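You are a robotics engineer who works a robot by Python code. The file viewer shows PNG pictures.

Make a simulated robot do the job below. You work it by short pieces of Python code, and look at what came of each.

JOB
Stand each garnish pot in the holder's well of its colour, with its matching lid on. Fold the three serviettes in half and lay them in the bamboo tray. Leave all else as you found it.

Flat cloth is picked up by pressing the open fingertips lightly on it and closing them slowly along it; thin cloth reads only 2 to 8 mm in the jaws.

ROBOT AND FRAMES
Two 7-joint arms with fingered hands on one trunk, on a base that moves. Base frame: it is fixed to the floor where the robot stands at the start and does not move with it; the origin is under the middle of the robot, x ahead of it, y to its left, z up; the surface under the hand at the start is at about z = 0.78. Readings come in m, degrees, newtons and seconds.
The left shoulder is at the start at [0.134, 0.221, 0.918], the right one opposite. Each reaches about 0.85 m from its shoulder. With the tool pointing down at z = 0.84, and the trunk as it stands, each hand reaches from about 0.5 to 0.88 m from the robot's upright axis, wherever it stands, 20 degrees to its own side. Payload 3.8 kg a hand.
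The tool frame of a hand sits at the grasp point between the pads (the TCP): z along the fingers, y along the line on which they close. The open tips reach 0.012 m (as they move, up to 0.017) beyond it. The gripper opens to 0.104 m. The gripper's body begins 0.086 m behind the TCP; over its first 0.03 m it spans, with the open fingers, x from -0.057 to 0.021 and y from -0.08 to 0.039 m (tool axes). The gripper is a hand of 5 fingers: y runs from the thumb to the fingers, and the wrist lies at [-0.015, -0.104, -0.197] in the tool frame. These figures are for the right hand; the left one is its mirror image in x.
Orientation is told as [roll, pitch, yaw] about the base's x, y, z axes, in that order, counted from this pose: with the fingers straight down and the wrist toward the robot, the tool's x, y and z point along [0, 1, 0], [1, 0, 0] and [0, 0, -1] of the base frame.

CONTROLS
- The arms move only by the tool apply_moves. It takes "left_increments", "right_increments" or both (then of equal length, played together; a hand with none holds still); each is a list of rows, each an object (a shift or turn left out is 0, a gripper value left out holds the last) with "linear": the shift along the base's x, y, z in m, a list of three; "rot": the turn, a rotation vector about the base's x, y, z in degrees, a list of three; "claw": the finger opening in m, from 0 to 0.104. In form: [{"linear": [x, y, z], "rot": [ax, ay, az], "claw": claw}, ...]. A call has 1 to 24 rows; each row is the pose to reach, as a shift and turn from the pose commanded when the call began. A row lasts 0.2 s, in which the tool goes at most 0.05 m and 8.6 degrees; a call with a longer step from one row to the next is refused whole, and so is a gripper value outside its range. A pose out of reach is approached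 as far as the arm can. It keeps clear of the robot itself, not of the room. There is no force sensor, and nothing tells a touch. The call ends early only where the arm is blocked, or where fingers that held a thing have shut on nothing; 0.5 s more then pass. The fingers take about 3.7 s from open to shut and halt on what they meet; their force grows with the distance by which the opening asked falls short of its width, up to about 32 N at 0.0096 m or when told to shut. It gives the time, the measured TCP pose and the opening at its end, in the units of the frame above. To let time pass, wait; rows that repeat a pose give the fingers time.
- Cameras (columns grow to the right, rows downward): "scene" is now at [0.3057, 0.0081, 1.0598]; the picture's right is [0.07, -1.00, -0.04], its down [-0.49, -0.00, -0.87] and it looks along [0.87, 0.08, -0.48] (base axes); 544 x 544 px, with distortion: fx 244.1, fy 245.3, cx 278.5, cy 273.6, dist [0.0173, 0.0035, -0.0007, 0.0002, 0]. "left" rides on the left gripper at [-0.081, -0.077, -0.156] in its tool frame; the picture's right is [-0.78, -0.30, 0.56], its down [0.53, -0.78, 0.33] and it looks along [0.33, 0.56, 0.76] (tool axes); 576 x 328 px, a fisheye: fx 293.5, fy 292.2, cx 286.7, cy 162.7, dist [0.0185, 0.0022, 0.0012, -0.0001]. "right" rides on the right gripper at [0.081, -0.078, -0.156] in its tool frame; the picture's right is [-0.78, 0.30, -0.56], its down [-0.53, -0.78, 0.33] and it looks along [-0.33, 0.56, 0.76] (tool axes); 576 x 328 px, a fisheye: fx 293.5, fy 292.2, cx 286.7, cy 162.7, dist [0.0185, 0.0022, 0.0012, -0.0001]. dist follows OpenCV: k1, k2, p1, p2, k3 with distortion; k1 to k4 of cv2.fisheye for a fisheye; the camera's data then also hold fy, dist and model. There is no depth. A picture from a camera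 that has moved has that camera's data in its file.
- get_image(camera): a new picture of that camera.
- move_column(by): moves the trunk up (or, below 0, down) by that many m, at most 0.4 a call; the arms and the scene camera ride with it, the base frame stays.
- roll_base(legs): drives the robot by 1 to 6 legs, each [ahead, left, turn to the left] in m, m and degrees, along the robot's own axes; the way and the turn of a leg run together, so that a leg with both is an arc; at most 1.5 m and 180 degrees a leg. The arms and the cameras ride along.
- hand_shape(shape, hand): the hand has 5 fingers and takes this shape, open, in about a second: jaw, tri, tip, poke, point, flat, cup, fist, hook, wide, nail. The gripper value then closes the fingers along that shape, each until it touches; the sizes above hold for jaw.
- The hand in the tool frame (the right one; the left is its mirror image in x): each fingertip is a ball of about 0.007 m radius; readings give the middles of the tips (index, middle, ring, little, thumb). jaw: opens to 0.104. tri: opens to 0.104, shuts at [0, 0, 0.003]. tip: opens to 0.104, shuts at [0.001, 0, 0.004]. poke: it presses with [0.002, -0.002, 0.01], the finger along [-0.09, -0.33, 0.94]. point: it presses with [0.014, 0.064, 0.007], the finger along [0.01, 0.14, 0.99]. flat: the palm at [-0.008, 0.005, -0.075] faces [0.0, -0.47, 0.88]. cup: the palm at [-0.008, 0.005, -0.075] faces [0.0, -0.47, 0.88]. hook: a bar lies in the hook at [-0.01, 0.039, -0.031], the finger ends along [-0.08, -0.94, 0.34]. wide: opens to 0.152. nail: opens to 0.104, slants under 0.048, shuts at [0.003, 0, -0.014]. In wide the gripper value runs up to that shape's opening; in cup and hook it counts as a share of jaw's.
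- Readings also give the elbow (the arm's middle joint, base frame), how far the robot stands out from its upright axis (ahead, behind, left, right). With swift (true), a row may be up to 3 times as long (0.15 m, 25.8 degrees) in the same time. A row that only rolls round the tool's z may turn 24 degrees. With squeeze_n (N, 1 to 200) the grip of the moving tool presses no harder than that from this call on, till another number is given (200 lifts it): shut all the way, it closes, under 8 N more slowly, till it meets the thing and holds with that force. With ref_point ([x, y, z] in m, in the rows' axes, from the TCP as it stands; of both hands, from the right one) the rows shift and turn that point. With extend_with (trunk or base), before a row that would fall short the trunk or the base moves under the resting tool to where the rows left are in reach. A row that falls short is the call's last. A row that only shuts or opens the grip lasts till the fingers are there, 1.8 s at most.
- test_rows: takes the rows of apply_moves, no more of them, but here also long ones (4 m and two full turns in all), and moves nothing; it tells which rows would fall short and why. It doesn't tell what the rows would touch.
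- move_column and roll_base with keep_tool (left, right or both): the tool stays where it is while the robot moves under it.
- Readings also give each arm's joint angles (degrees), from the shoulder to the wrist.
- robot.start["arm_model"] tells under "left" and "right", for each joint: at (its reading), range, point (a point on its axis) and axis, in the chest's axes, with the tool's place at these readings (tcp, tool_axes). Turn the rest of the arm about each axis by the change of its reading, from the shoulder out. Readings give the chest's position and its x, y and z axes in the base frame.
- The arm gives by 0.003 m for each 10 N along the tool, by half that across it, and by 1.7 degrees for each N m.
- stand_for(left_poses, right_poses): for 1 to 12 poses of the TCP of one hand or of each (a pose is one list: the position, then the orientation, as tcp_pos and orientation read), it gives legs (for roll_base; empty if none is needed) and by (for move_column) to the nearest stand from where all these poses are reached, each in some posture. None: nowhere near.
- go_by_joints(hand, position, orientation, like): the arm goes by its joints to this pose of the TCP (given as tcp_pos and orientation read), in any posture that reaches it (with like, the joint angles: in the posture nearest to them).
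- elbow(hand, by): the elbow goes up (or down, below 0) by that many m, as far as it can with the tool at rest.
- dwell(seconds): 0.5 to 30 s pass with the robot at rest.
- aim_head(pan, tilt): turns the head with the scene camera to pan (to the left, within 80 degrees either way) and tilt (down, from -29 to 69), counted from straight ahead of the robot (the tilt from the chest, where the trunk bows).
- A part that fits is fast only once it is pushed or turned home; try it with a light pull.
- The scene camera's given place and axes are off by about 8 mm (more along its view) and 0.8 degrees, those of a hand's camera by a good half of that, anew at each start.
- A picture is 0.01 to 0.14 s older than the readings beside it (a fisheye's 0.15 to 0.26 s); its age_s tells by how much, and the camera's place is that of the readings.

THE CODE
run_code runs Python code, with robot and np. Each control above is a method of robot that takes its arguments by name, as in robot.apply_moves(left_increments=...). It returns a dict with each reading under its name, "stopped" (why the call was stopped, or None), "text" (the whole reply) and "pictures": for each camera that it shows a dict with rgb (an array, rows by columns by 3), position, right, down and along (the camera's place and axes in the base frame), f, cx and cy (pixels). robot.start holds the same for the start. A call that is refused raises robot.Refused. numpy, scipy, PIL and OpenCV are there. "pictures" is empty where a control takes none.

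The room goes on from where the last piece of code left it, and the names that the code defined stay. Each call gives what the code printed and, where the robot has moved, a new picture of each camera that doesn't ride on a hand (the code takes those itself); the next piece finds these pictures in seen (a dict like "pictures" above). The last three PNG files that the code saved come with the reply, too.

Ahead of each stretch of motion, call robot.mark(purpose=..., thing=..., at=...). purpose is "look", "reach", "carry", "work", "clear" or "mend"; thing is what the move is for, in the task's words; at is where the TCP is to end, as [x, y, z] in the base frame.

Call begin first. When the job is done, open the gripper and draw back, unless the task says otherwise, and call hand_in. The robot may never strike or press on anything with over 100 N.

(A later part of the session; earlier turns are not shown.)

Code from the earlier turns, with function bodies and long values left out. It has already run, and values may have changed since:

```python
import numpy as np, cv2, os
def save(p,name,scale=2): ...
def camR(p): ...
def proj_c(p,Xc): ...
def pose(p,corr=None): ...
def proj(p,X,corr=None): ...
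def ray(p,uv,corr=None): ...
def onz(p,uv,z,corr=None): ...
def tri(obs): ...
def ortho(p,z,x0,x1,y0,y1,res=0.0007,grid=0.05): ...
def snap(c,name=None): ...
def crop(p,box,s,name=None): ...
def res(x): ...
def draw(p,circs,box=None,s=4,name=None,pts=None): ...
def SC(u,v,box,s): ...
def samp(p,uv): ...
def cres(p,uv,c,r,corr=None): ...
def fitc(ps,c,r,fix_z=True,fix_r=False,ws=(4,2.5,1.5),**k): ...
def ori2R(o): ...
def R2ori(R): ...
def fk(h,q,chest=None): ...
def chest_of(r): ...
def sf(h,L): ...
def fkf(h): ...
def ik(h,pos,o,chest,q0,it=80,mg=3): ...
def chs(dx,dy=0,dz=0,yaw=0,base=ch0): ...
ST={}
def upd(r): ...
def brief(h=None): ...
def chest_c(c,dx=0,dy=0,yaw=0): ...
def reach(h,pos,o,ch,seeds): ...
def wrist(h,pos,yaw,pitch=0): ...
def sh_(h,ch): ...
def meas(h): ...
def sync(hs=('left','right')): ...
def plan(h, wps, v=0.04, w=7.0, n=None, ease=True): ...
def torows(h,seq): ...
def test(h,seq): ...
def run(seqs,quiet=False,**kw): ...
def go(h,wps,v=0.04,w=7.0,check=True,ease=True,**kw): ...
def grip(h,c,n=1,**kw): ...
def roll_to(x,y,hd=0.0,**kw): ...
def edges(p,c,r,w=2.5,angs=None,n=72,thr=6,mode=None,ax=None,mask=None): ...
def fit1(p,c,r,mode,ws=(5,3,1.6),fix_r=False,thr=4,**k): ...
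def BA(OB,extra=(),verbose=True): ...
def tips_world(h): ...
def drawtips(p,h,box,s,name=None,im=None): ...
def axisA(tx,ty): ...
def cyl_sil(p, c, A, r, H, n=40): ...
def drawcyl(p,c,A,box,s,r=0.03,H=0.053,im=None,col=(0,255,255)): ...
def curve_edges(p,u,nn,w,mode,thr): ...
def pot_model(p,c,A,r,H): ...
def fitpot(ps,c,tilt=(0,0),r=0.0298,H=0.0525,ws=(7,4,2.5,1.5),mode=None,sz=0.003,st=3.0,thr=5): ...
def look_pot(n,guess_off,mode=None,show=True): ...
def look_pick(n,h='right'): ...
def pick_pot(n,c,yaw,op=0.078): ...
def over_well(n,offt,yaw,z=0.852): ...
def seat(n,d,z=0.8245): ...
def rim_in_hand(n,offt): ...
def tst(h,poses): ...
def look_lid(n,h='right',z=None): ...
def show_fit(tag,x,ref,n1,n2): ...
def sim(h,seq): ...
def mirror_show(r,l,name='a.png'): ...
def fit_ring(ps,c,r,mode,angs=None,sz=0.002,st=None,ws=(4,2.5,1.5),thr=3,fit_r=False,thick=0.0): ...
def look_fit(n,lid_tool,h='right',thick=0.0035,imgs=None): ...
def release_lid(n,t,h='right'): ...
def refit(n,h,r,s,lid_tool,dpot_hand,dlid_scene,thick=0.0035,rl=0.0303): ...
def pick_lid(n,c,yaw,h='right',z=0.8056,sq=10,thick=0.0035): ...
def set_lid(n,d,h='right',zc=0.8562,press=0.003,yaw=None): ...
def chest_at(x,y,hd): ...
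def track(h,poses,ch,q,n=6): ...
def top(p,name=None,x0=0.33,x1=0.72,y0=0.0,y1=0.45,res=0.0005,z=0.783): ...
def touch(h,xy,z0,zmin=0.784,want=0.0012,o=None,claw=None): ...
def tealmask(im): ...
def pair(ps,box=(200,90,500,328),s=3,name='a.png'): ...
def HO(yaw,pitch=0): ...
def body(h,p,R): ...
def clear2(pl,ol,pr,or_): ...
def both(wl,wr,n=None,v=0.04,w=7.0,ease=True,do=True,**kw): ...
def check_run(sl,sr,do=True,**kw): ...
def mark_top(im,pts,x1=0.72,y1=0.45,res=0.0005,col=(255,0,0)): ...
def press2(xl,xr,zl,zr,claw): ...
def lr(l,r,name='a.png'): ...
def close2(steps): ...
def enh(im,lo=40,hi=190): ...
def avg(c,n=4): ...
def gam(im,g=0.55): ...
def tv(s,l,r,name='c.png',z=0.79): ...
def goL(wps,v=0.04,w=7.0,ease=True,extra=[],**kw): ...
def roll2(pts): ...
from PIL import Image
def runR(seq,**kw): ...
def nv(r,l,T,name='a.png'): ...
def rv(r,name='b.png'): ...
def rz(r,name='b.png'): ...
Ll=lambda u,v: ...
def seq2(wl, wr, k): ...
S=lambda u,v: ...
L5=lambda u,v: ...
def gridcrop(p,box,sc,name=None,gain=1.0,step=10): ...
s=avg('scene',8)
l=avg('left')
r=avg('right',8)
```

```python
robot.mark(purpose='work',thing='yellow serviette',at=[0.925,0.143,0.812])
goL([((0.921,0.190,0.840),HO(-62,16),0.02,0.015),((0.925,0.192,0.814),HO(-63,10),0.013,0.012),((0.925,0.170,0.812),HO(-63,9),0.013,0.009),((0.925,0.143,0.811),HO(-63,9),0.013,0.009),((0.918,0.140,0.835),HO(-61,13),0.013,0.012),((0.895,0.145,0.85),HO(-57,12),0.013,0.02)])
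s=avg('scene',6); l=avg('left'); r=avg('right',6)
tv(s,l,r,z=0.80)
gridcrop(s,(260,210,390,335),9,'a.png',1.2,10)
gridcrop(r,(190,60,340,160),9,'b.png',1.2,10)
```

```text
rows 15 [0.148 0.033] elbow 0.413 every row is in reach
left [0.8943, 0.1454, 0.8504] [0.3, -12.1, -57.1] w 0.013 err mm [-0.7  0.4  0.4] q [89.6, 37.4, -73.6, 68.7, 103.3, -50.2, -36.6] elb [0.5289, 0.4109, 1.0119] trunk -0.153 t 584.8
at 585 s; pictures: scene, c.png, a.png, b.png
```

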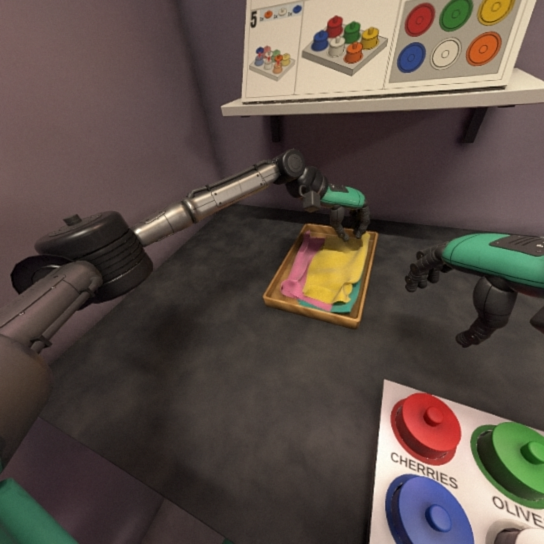

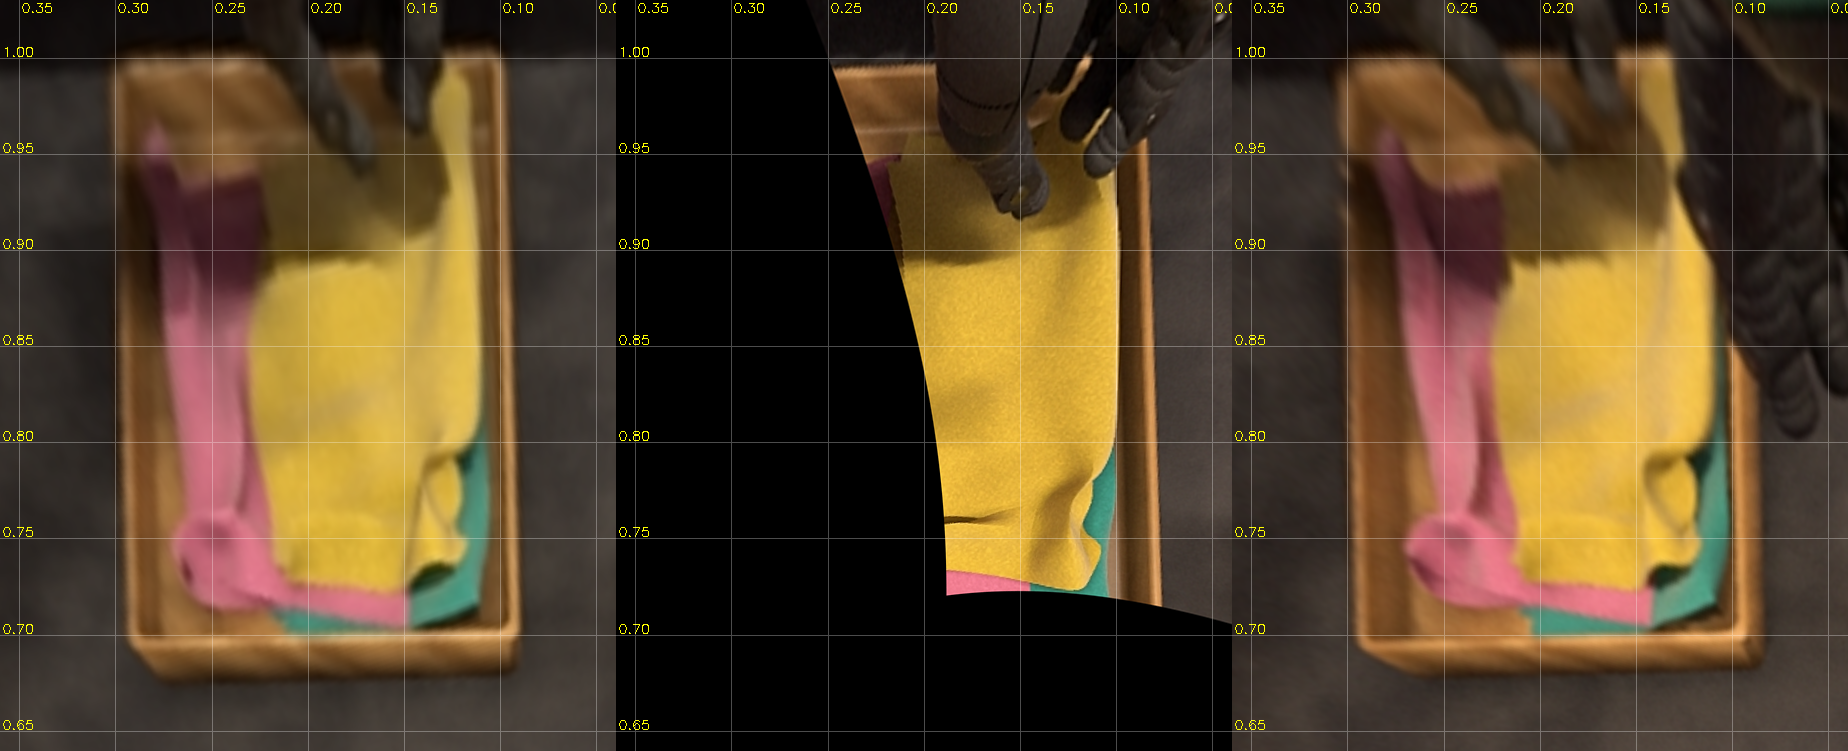

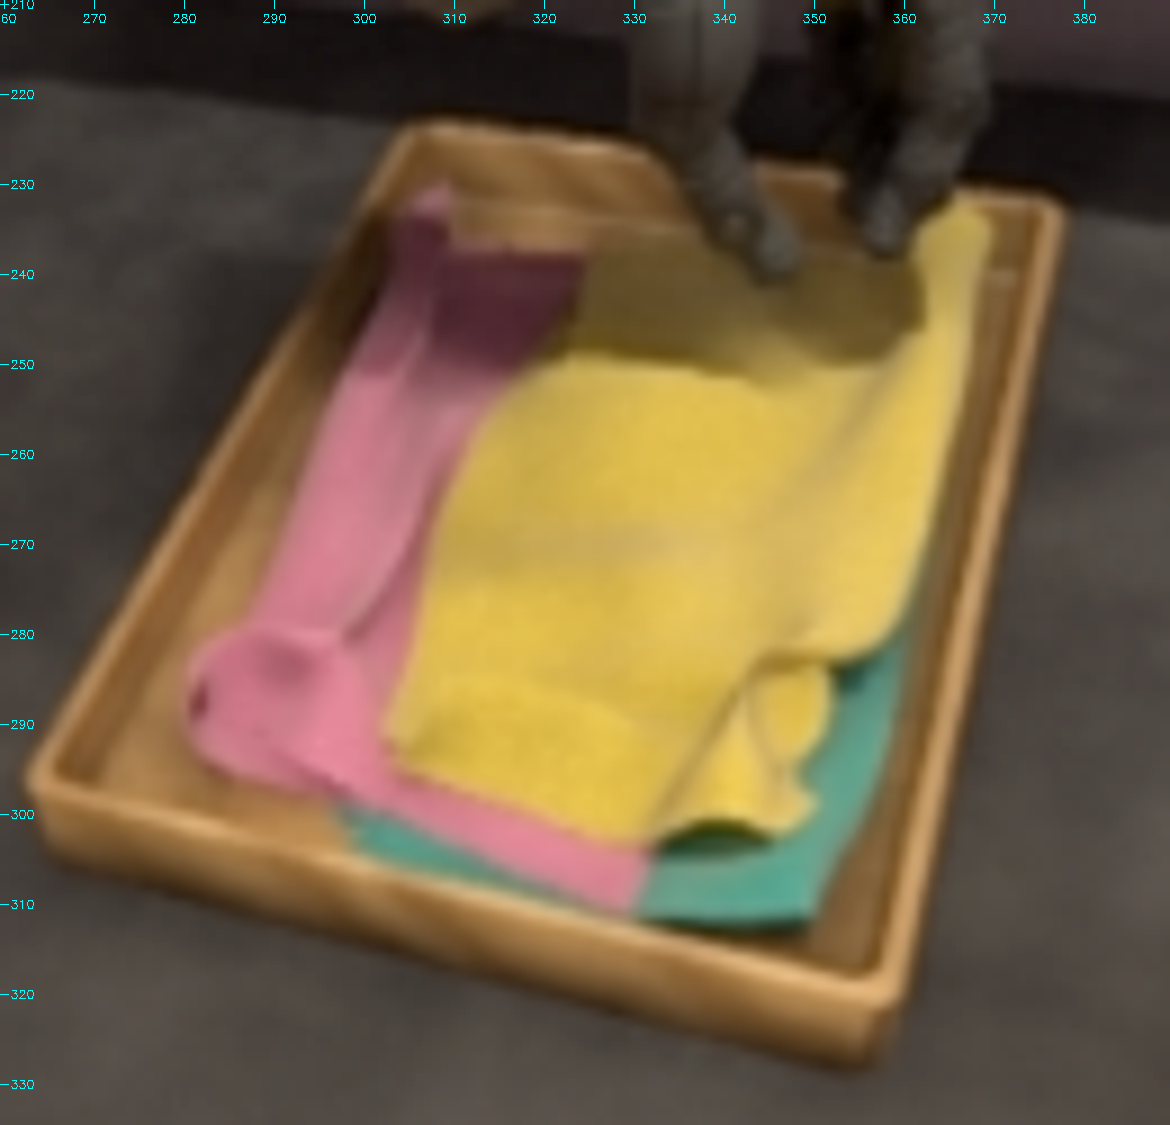

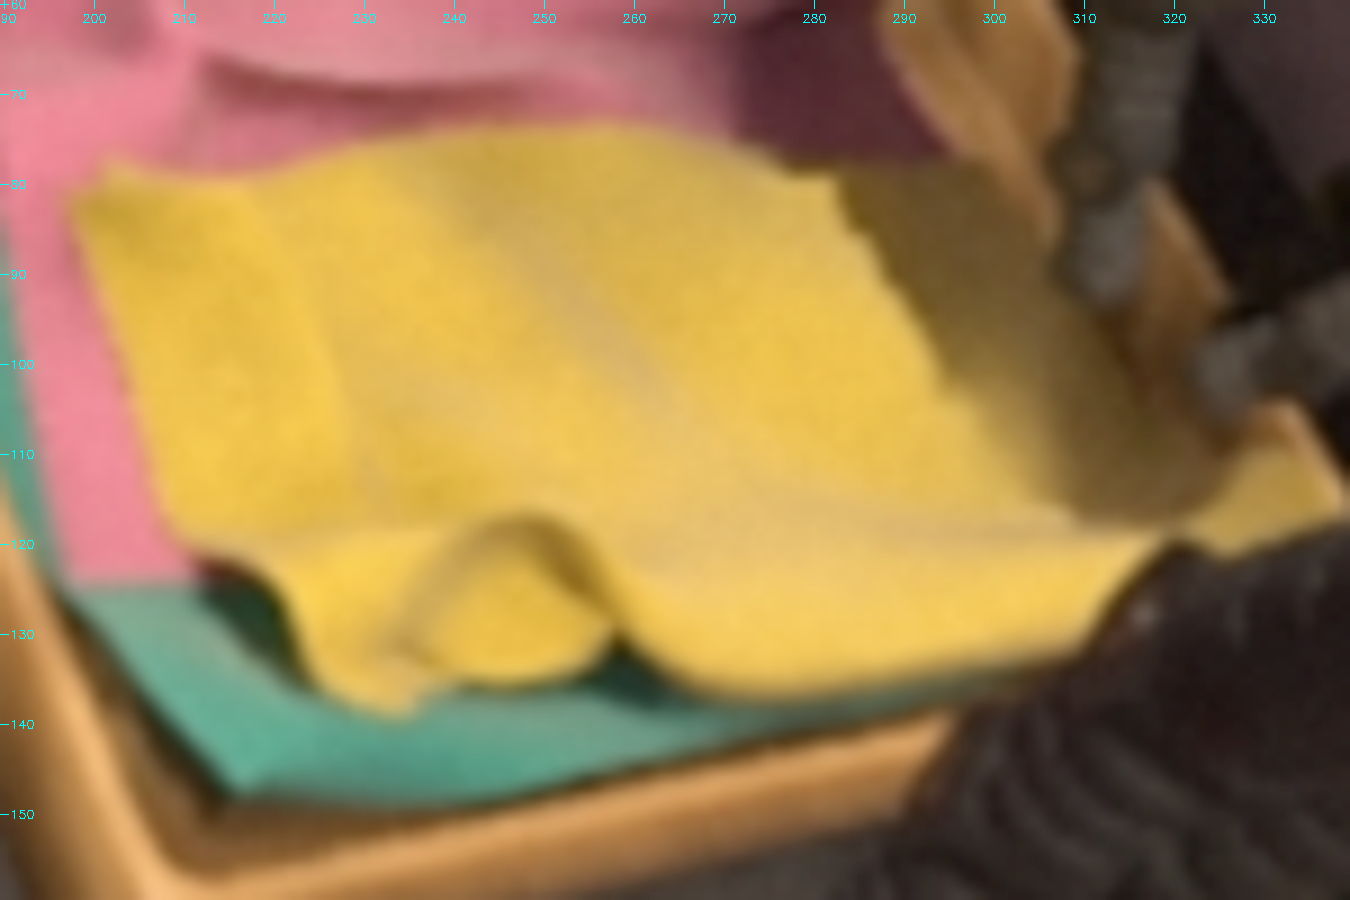

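```python
robot.mark(purpose='work',thing='yellow serviette',at=[0.757,0.138,0.811])
goL([((0.80,0.168,0.842),HO(-58,6),0.013,0.03),((0.760,0.175,0.822),HO(-60,2),0.013,0.018),((0.757,0.168,0.812),HO(-60,1),0.013,0.01),((0.757,0.138,0.810),HO(-60,1),0.013,0.009),((0.757,0.137,0.835),HO(-60,3),0.013,0.012),((0.762,0.16,0.86),HO(-56,6),0.02,0.02)])
s=avg('scene',6); l=avg('left'); r=avg('right',6)
tv(s,l,r,z=0.80)
gridcrop(s,(260,210,390,335),9,'a.png',1.2,10)
gridcrop(r,(170,40,350,170),7.5,'b.png',1.2,10)
```

```text
rows 16 [0.105 0.05 ] elbow 0.493 every row is in reach
left [0.7611, 0.1602, 0.8609] [0.3, -5.9, -56.1] w 0.0191 err mm [-0.9  0.2  0.9] q [90.7, 58.7, -77.6, 106.4, 91.4, -50.7, -11.5] elb [0.4589, 0.4919, 1.032] trunk -0.153 t 588.5
at 588 s; pictures: scene, c.png, a.png, b.png
```

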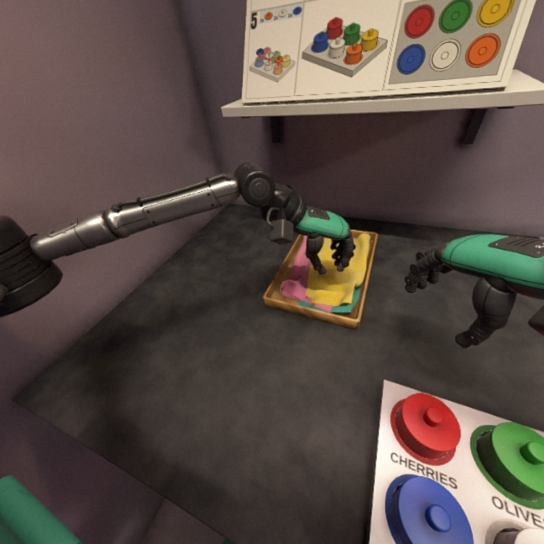

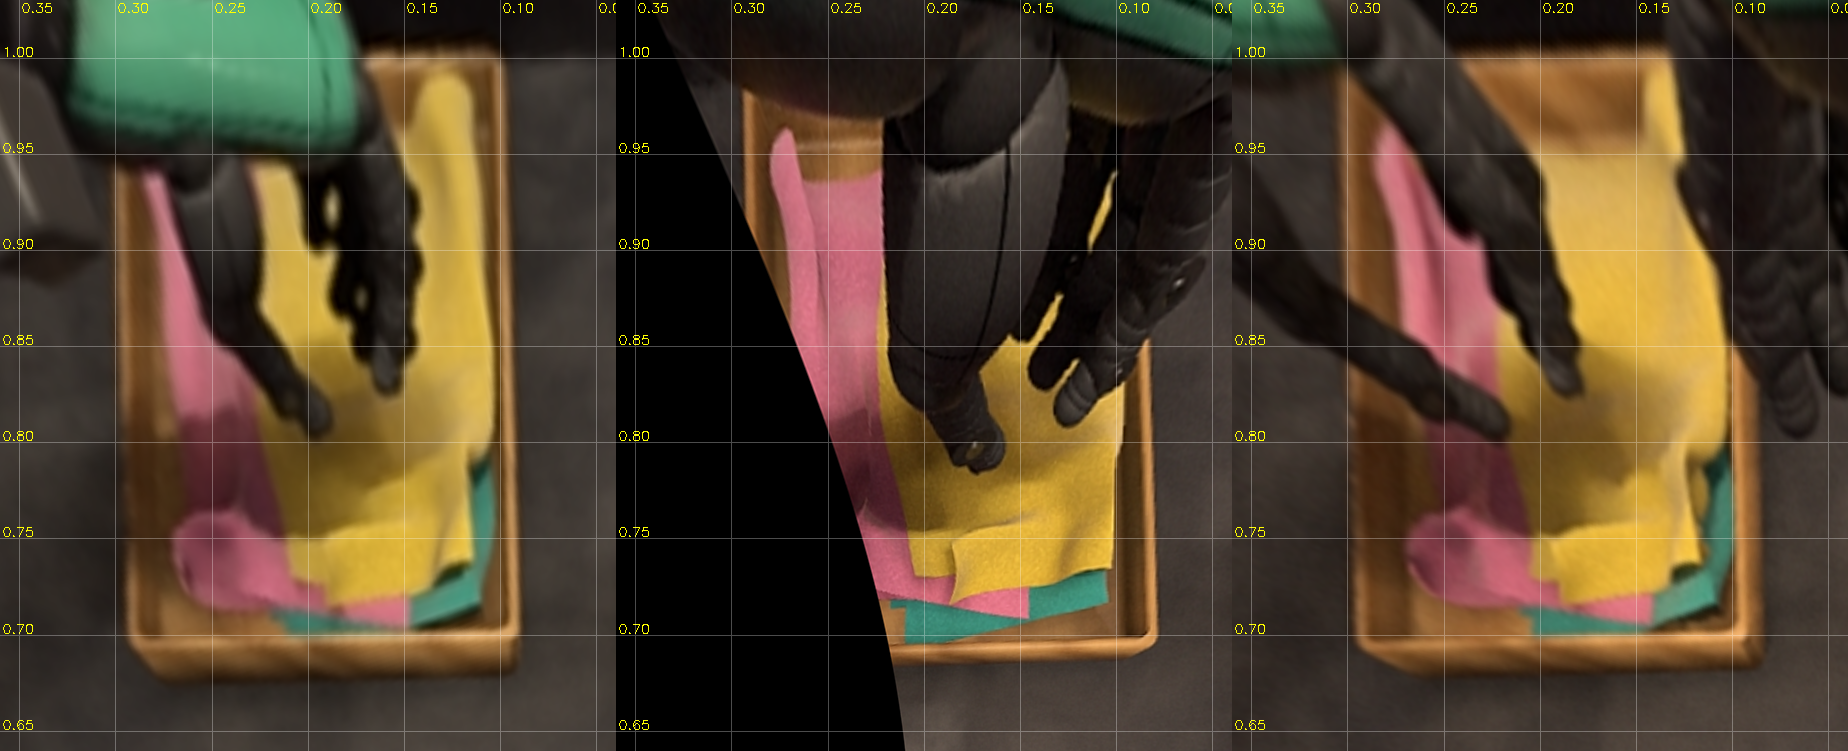

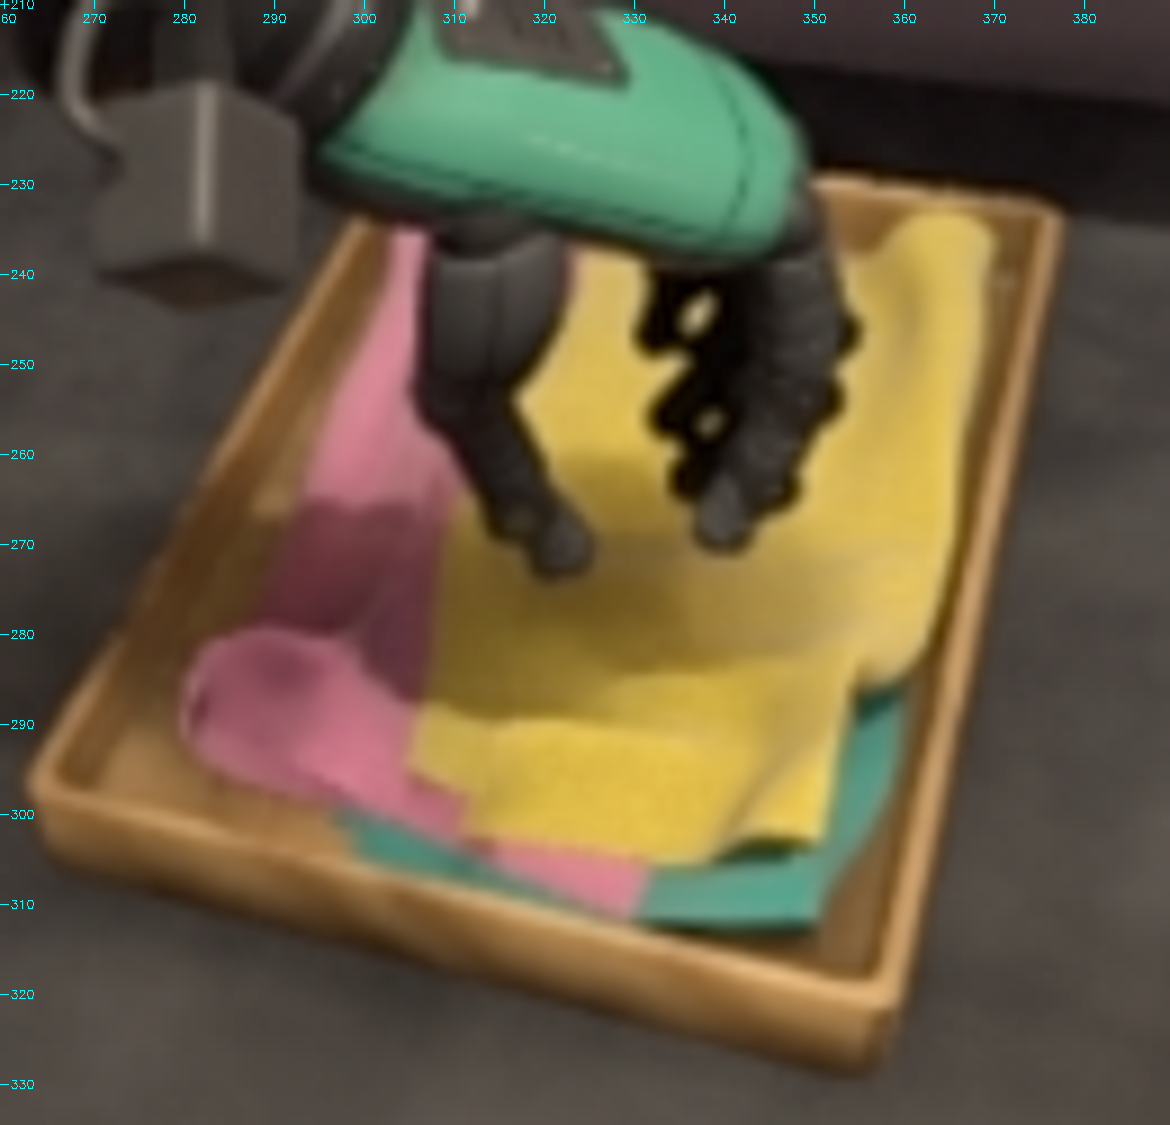

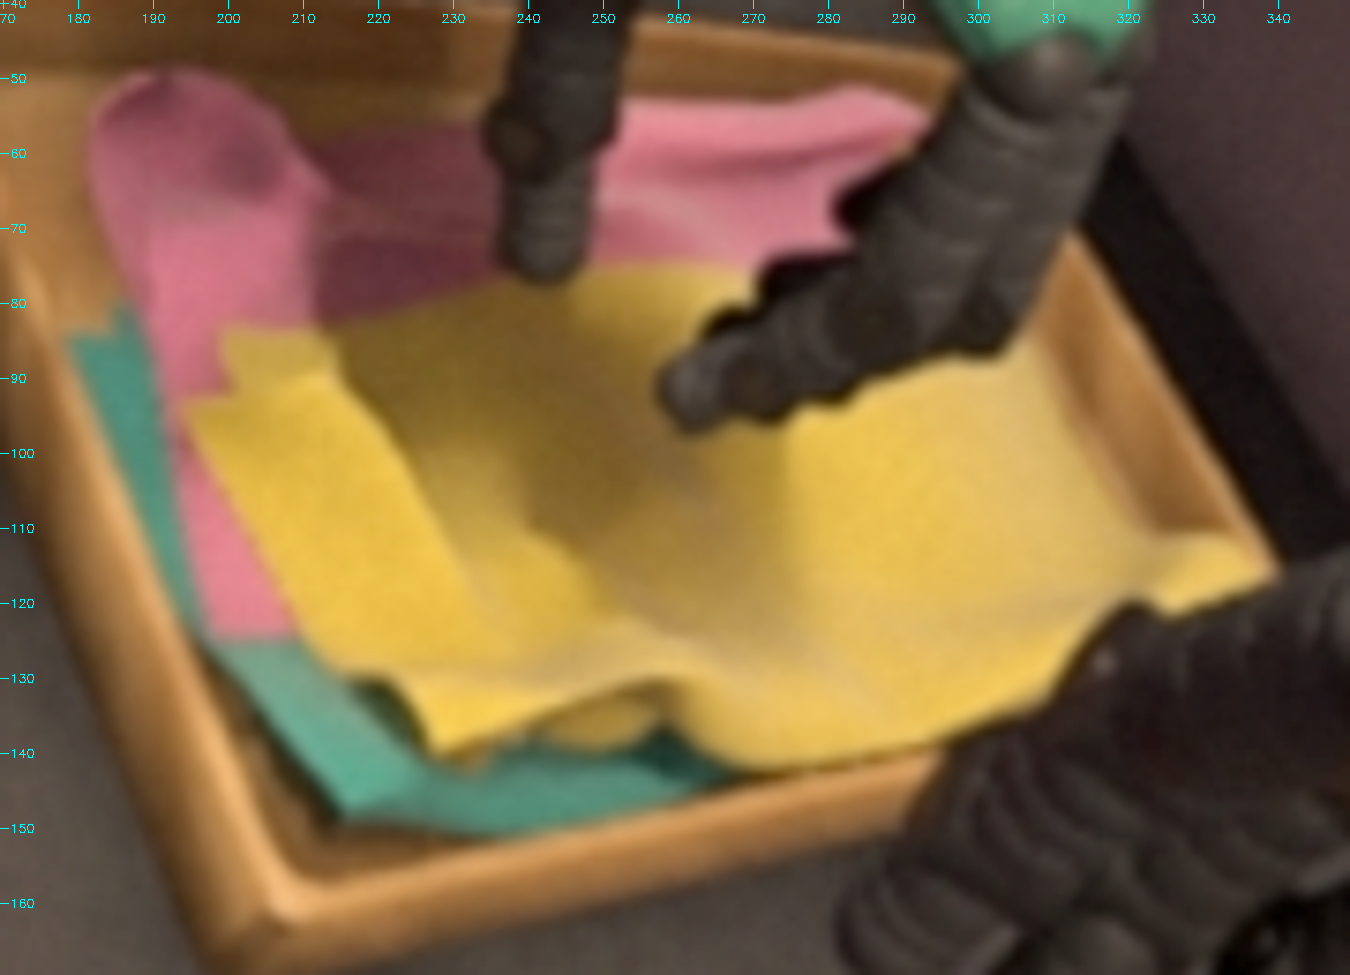

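```python
l=avg('left',8)
gridcrop(l,(230,90,500,328),5,'a.png',1.3,20)
im=ortho(l,0.795,0.68,0.90,0.07,0.30,0.00022,grid=0.02).astype(float)
g=im.mean(2); g2=cv2.GaussianBlur(g,(0,0),2.5); hp=(g2/(cv2.GaussianBlur(g,(0,0),14)+1)-1)*900+128
Image.fromarray(np.hstack([np.uint8(im),np.uint8(np.clip(np.dstack([hp]*3),0,255))])).save('b.png')
print(l['position'])
```

```text
[0.6413 0.1923 1.0062]
at 588 s; pictures: a.png
```

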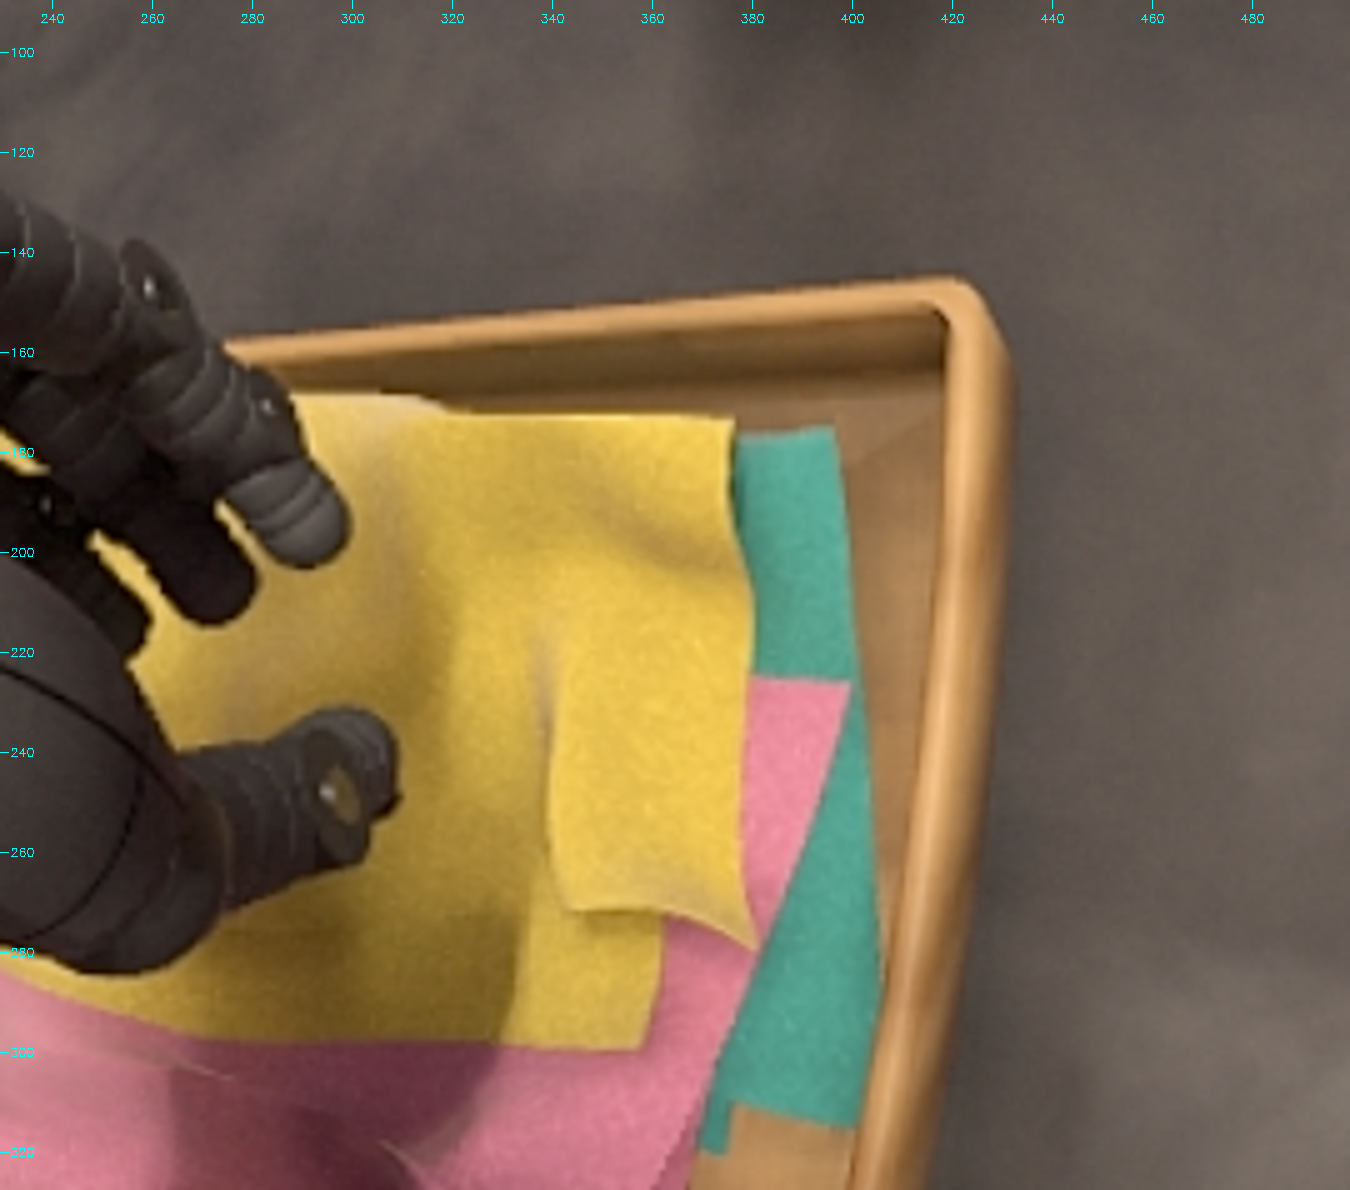

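```python
print('top edge',onz(l,[(280,275),(300,276),(325,273),(343,271)],0.792).round(3).tolist())
print('bottom edge',onz(l,[(240,289),(270,298),(300,298),(330,298),(358,299)],0.79).round(3).tolist())
print('NL',tri([(l,(381,280)),(r,(194,93.5))]),'NR',tri([(l,(358,299)),(r,(199,84))]))
print('pleat end',tri([(l,(343,271)),(r,(213,89))]),'fold near end',tri([(l,(376,173.5)),(r,(228,140))]))
print('teal',onz(l,[(401,315),(370,320)],0.786).round(3).tolist())
Image.fromarray(np.hstack([np.uint8(im),np.uint8(np.clip(np.dstack([hp]*3),0,255))])).resize((1600,765)).save('d.png')
```

```text
top edge [[0.812, 0.201, 0.792], [0.79, 0.197, 0.792], [0.766, 0.19, 0.792], [0.751, 0.185, 0.792]]
bottom edge [[0.859, 0.227, 0.79], [0.818, 0.225, 0.79], [0.786, 0.216, 0.79], [0.758, 0.209, 0.79], [0.733, 0.205, 0.79]]
NL (array([0.7147, 0.1869, 0.8022]), [[-0.9, -0.6], [-0.6, -0.1]]) NR (array([0.7298, 0.204 , 0.7996]), [[-0.5, -0.3], [-0.4, -0.0]])
pleat end (array([0.74  , 0.186 , 0.8116]), [[0.8, 0.4], [0.5, -0.0]]) fold near end (array([0.7274, 0.1098, 0.8139]), [[-0.0, -0.0], [-0.0, 0.0]])
teal [[0.698, 0.211, 0.786], [0.721, 0.219, 0.786]]
at 588 s; pictures: d.png
```

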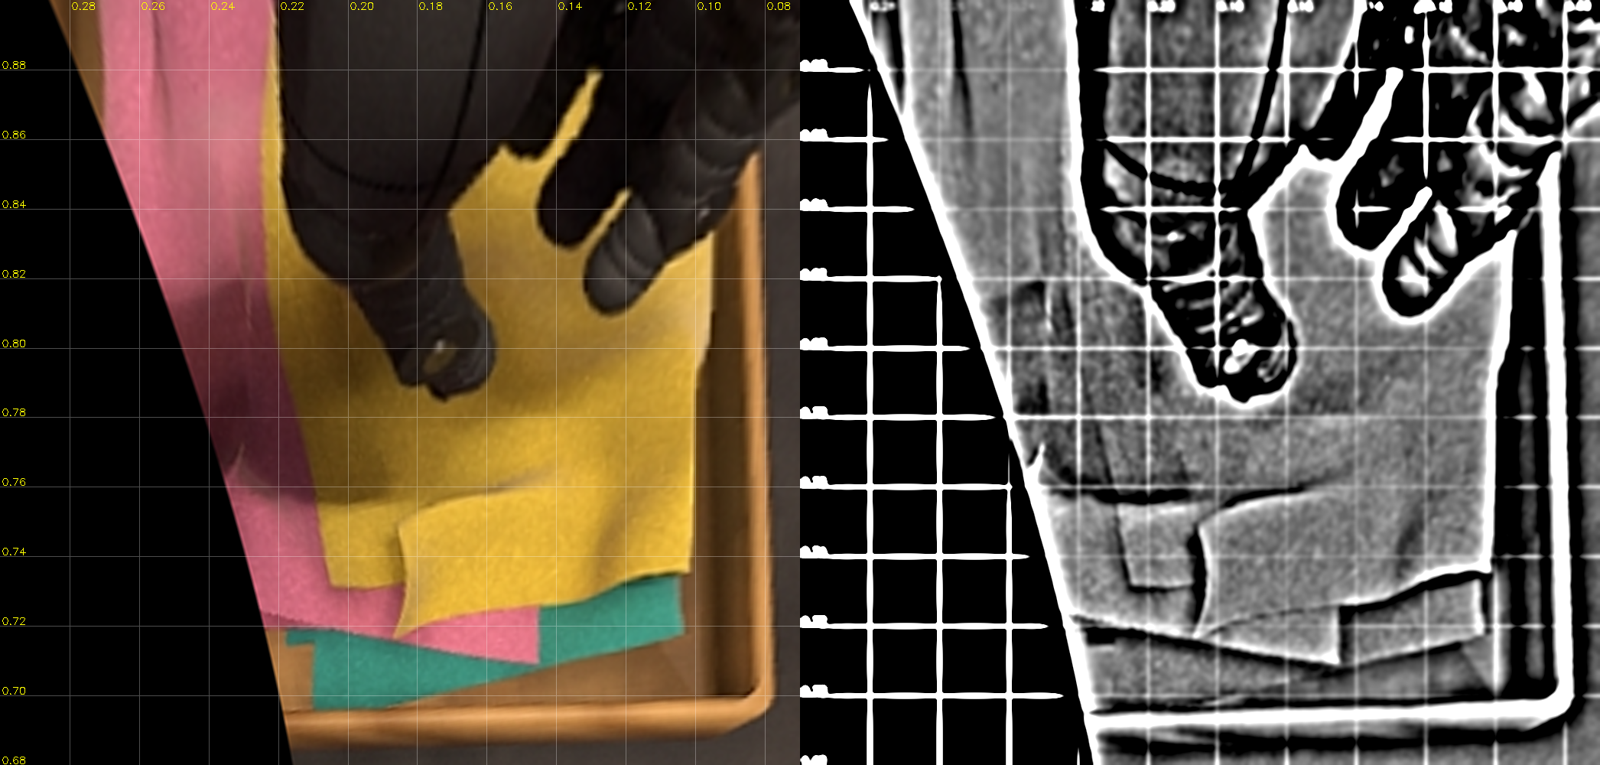

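```python
robot.mark(purpose='mend',thing='yellow serviette',at=[0.756,0.18,0.807])
goL([((0.757,0.160,0.825),HO(-60,1),0.013,0.018),((0.756,0.160,0.807),HO(-60,0),0.013,0.009),((0.758,0.180,0.807),HO(-60,0),0.013,0.007),((0.759,0.181,0.832),HO(-60,2),0.013,0.012),((0.772,0.185,0.865),HO(-54,6),0.022,0.02)])
s=avg('scene',6); l=avg('left',6); r=avg('right',6)
tv(s,l,r,z=0.80)
gridcrop(l,(200,60,500,328),4.5,'a.png',1.3,20)
gridcrop(r,(170,40,350,170),7.5,'b.png',1.2,10)
```

```text
rows 12 [0.124 0.135] elbow 0.498 every row is in reach
left [0.7711, 0.1858, 0.866] [-0.1, -5.9, -54.0] w 0.0219 err mm [-0.9  0.8  1. ] q [91.0, 60.6, -76.8, 104.3, 94.0, -51.5, -13.9] elb [0.4508, 0.4981, 1.0352] trunk -0.153 t 591.3
at 591 s; pictures: scene, c.png, a.png, b.png
```

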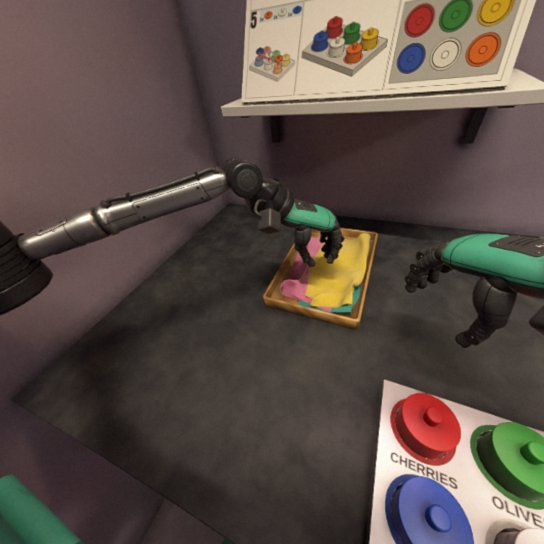

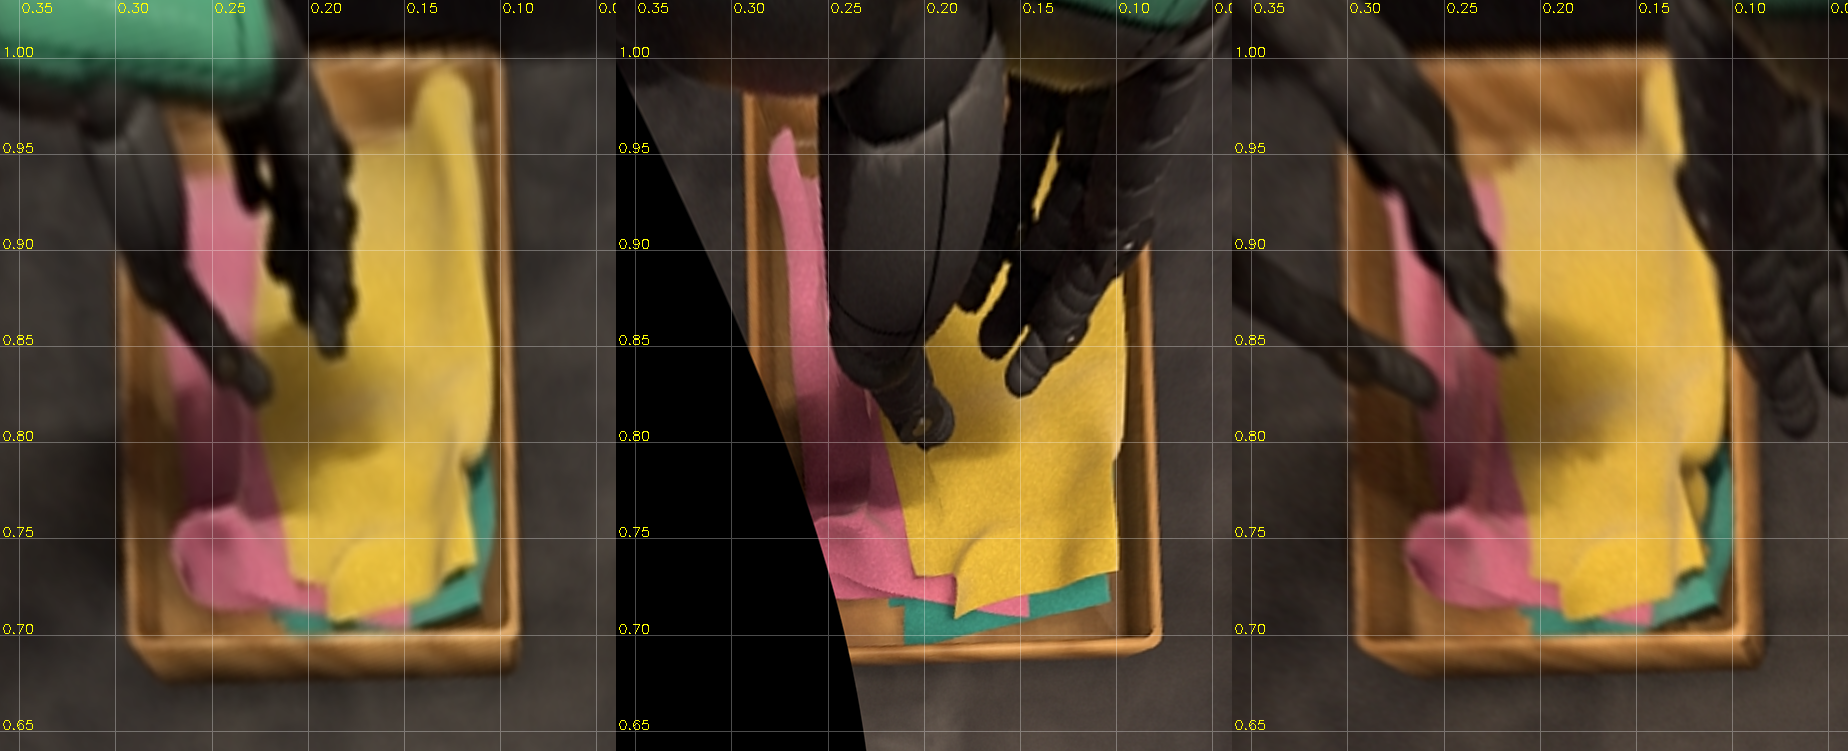

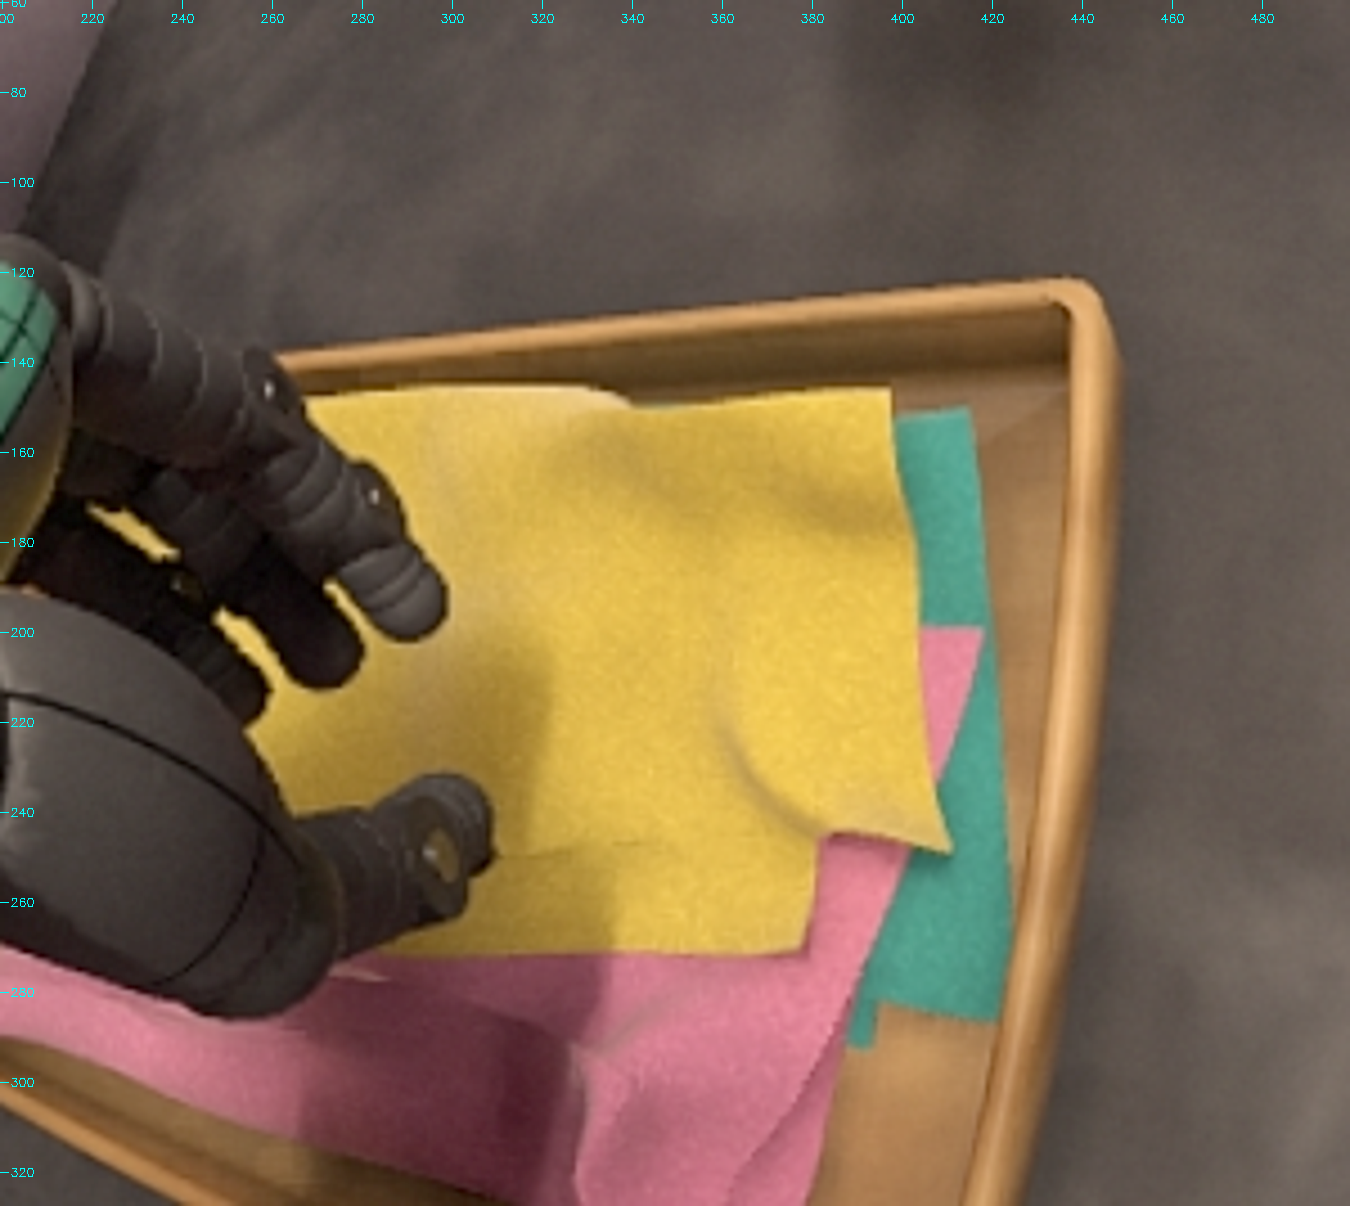

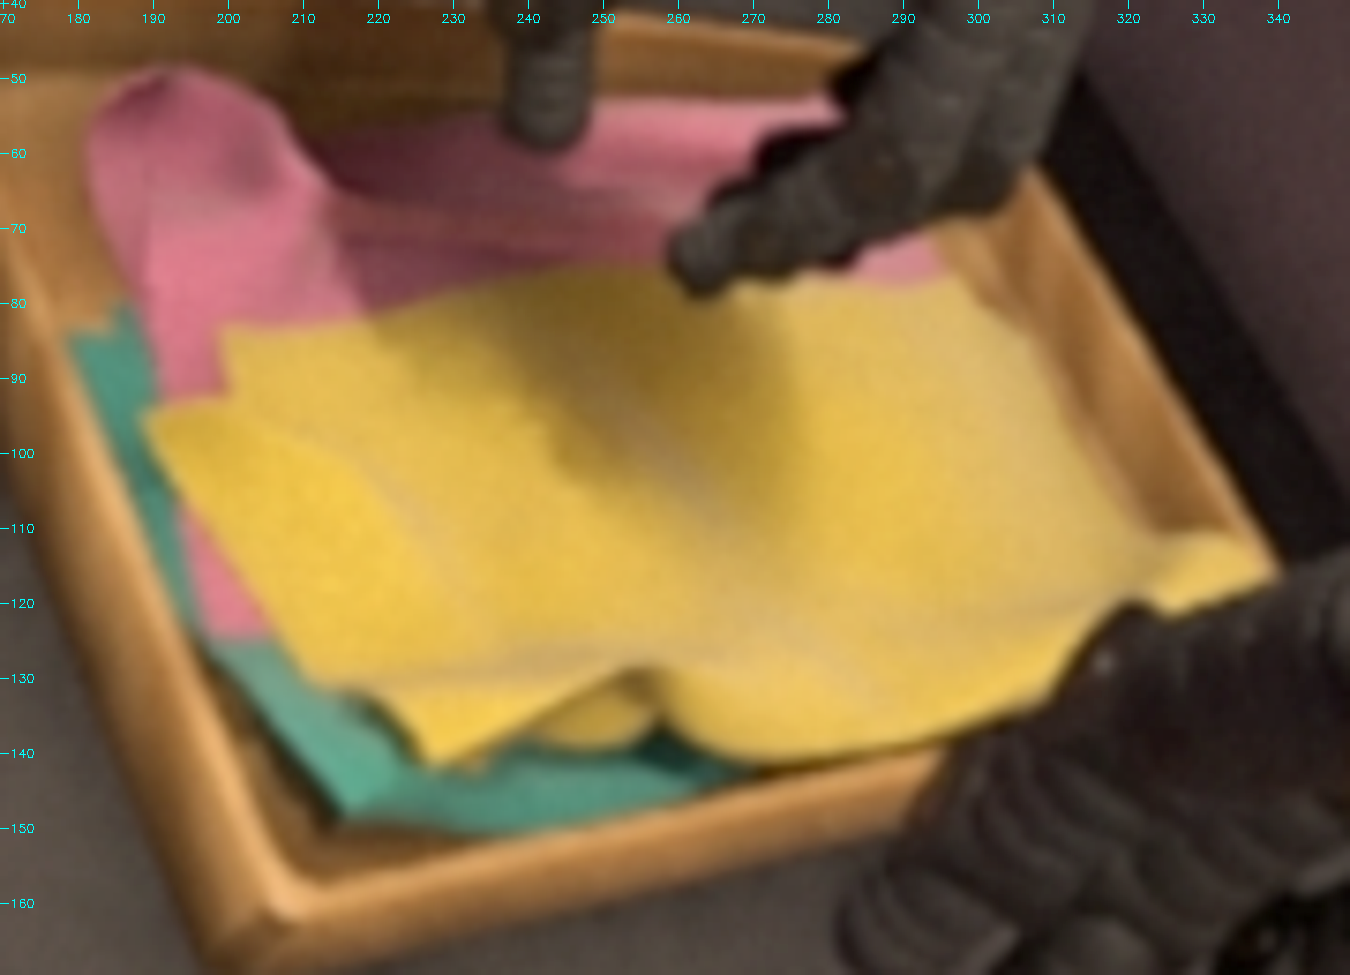

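```python
o=HO(-56,12); Rl=ori2R(o); th=np.array(ST['left_fingertips'])[4]; print(th, (np.array(ST['left_fingertips'])@Rl.T).round(4))
tgt=lambda x,y,z: np.array([x,y,z])-Rl@th
robot.mark(purpose='mend',thing='yellow serviette',at=[float(v) for v in tgt(0.731,0.166,0.799)])
goL([(tgt(0.735,0.170,0.83),HO(-56,11),None,0.02),(tgt(0.731,0.166,0.806),o,None,0.012),(tgt(0.731,0.166,0.7995),o,None,0.006)])
print(tips_world('left').round(4), ST['left_fingertips'])
l=avg('left',4); r=avg('right',4)
gridcrop(l,(200,100,460,328),5,'a.png',1.3,20)
gridcrop(r,(170,40,350,170),7.5,'b.png',1.2,10)
```

```text
[ 0.0002 -0.0178  0.0031] [[ 0.0054 -0.0186 -0.0001]
 [ 0.0188 -0.0086 -0.0003]
 [ 0.0337  0.001   0.0035]
 [ 0.0459  0.0091  0.0162]
 [-0.0092  0.014  -0.0067]]
rows 7 [0.119 0.147] elbow 0.506 every row is in reach
left [0.7389, 0.1522, 0.8062] [-0.1, -12.1, -55.9] w 0.0219 err mm [-1.3  0.2 -0. ] q [84.0, 63.5, -81.9, 111.9, 87.6, -35.8, -12.2] elb [0.434, 0.506, 1.0159] trunk -0.153 t 592.9
[[0.7443 0.1336 0.8062]
 [0.7577 0.1436 0.8059]
 [0.7726 0.1533 0.8097]
 [0.7848 0.1614 0.8224]
 [0.7297 0.1662 0.7994]] [[-0.0059, 0.018, 0.0039], [0.0108, 0.0172, 0.004], [0.0285, 0.0183, 0.0003], [0.0432, 0.0211, -0.0121], [0.0002, -0.0178, 0.0031]]
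at 593 s; pictures: scene, a.png, b.png
```

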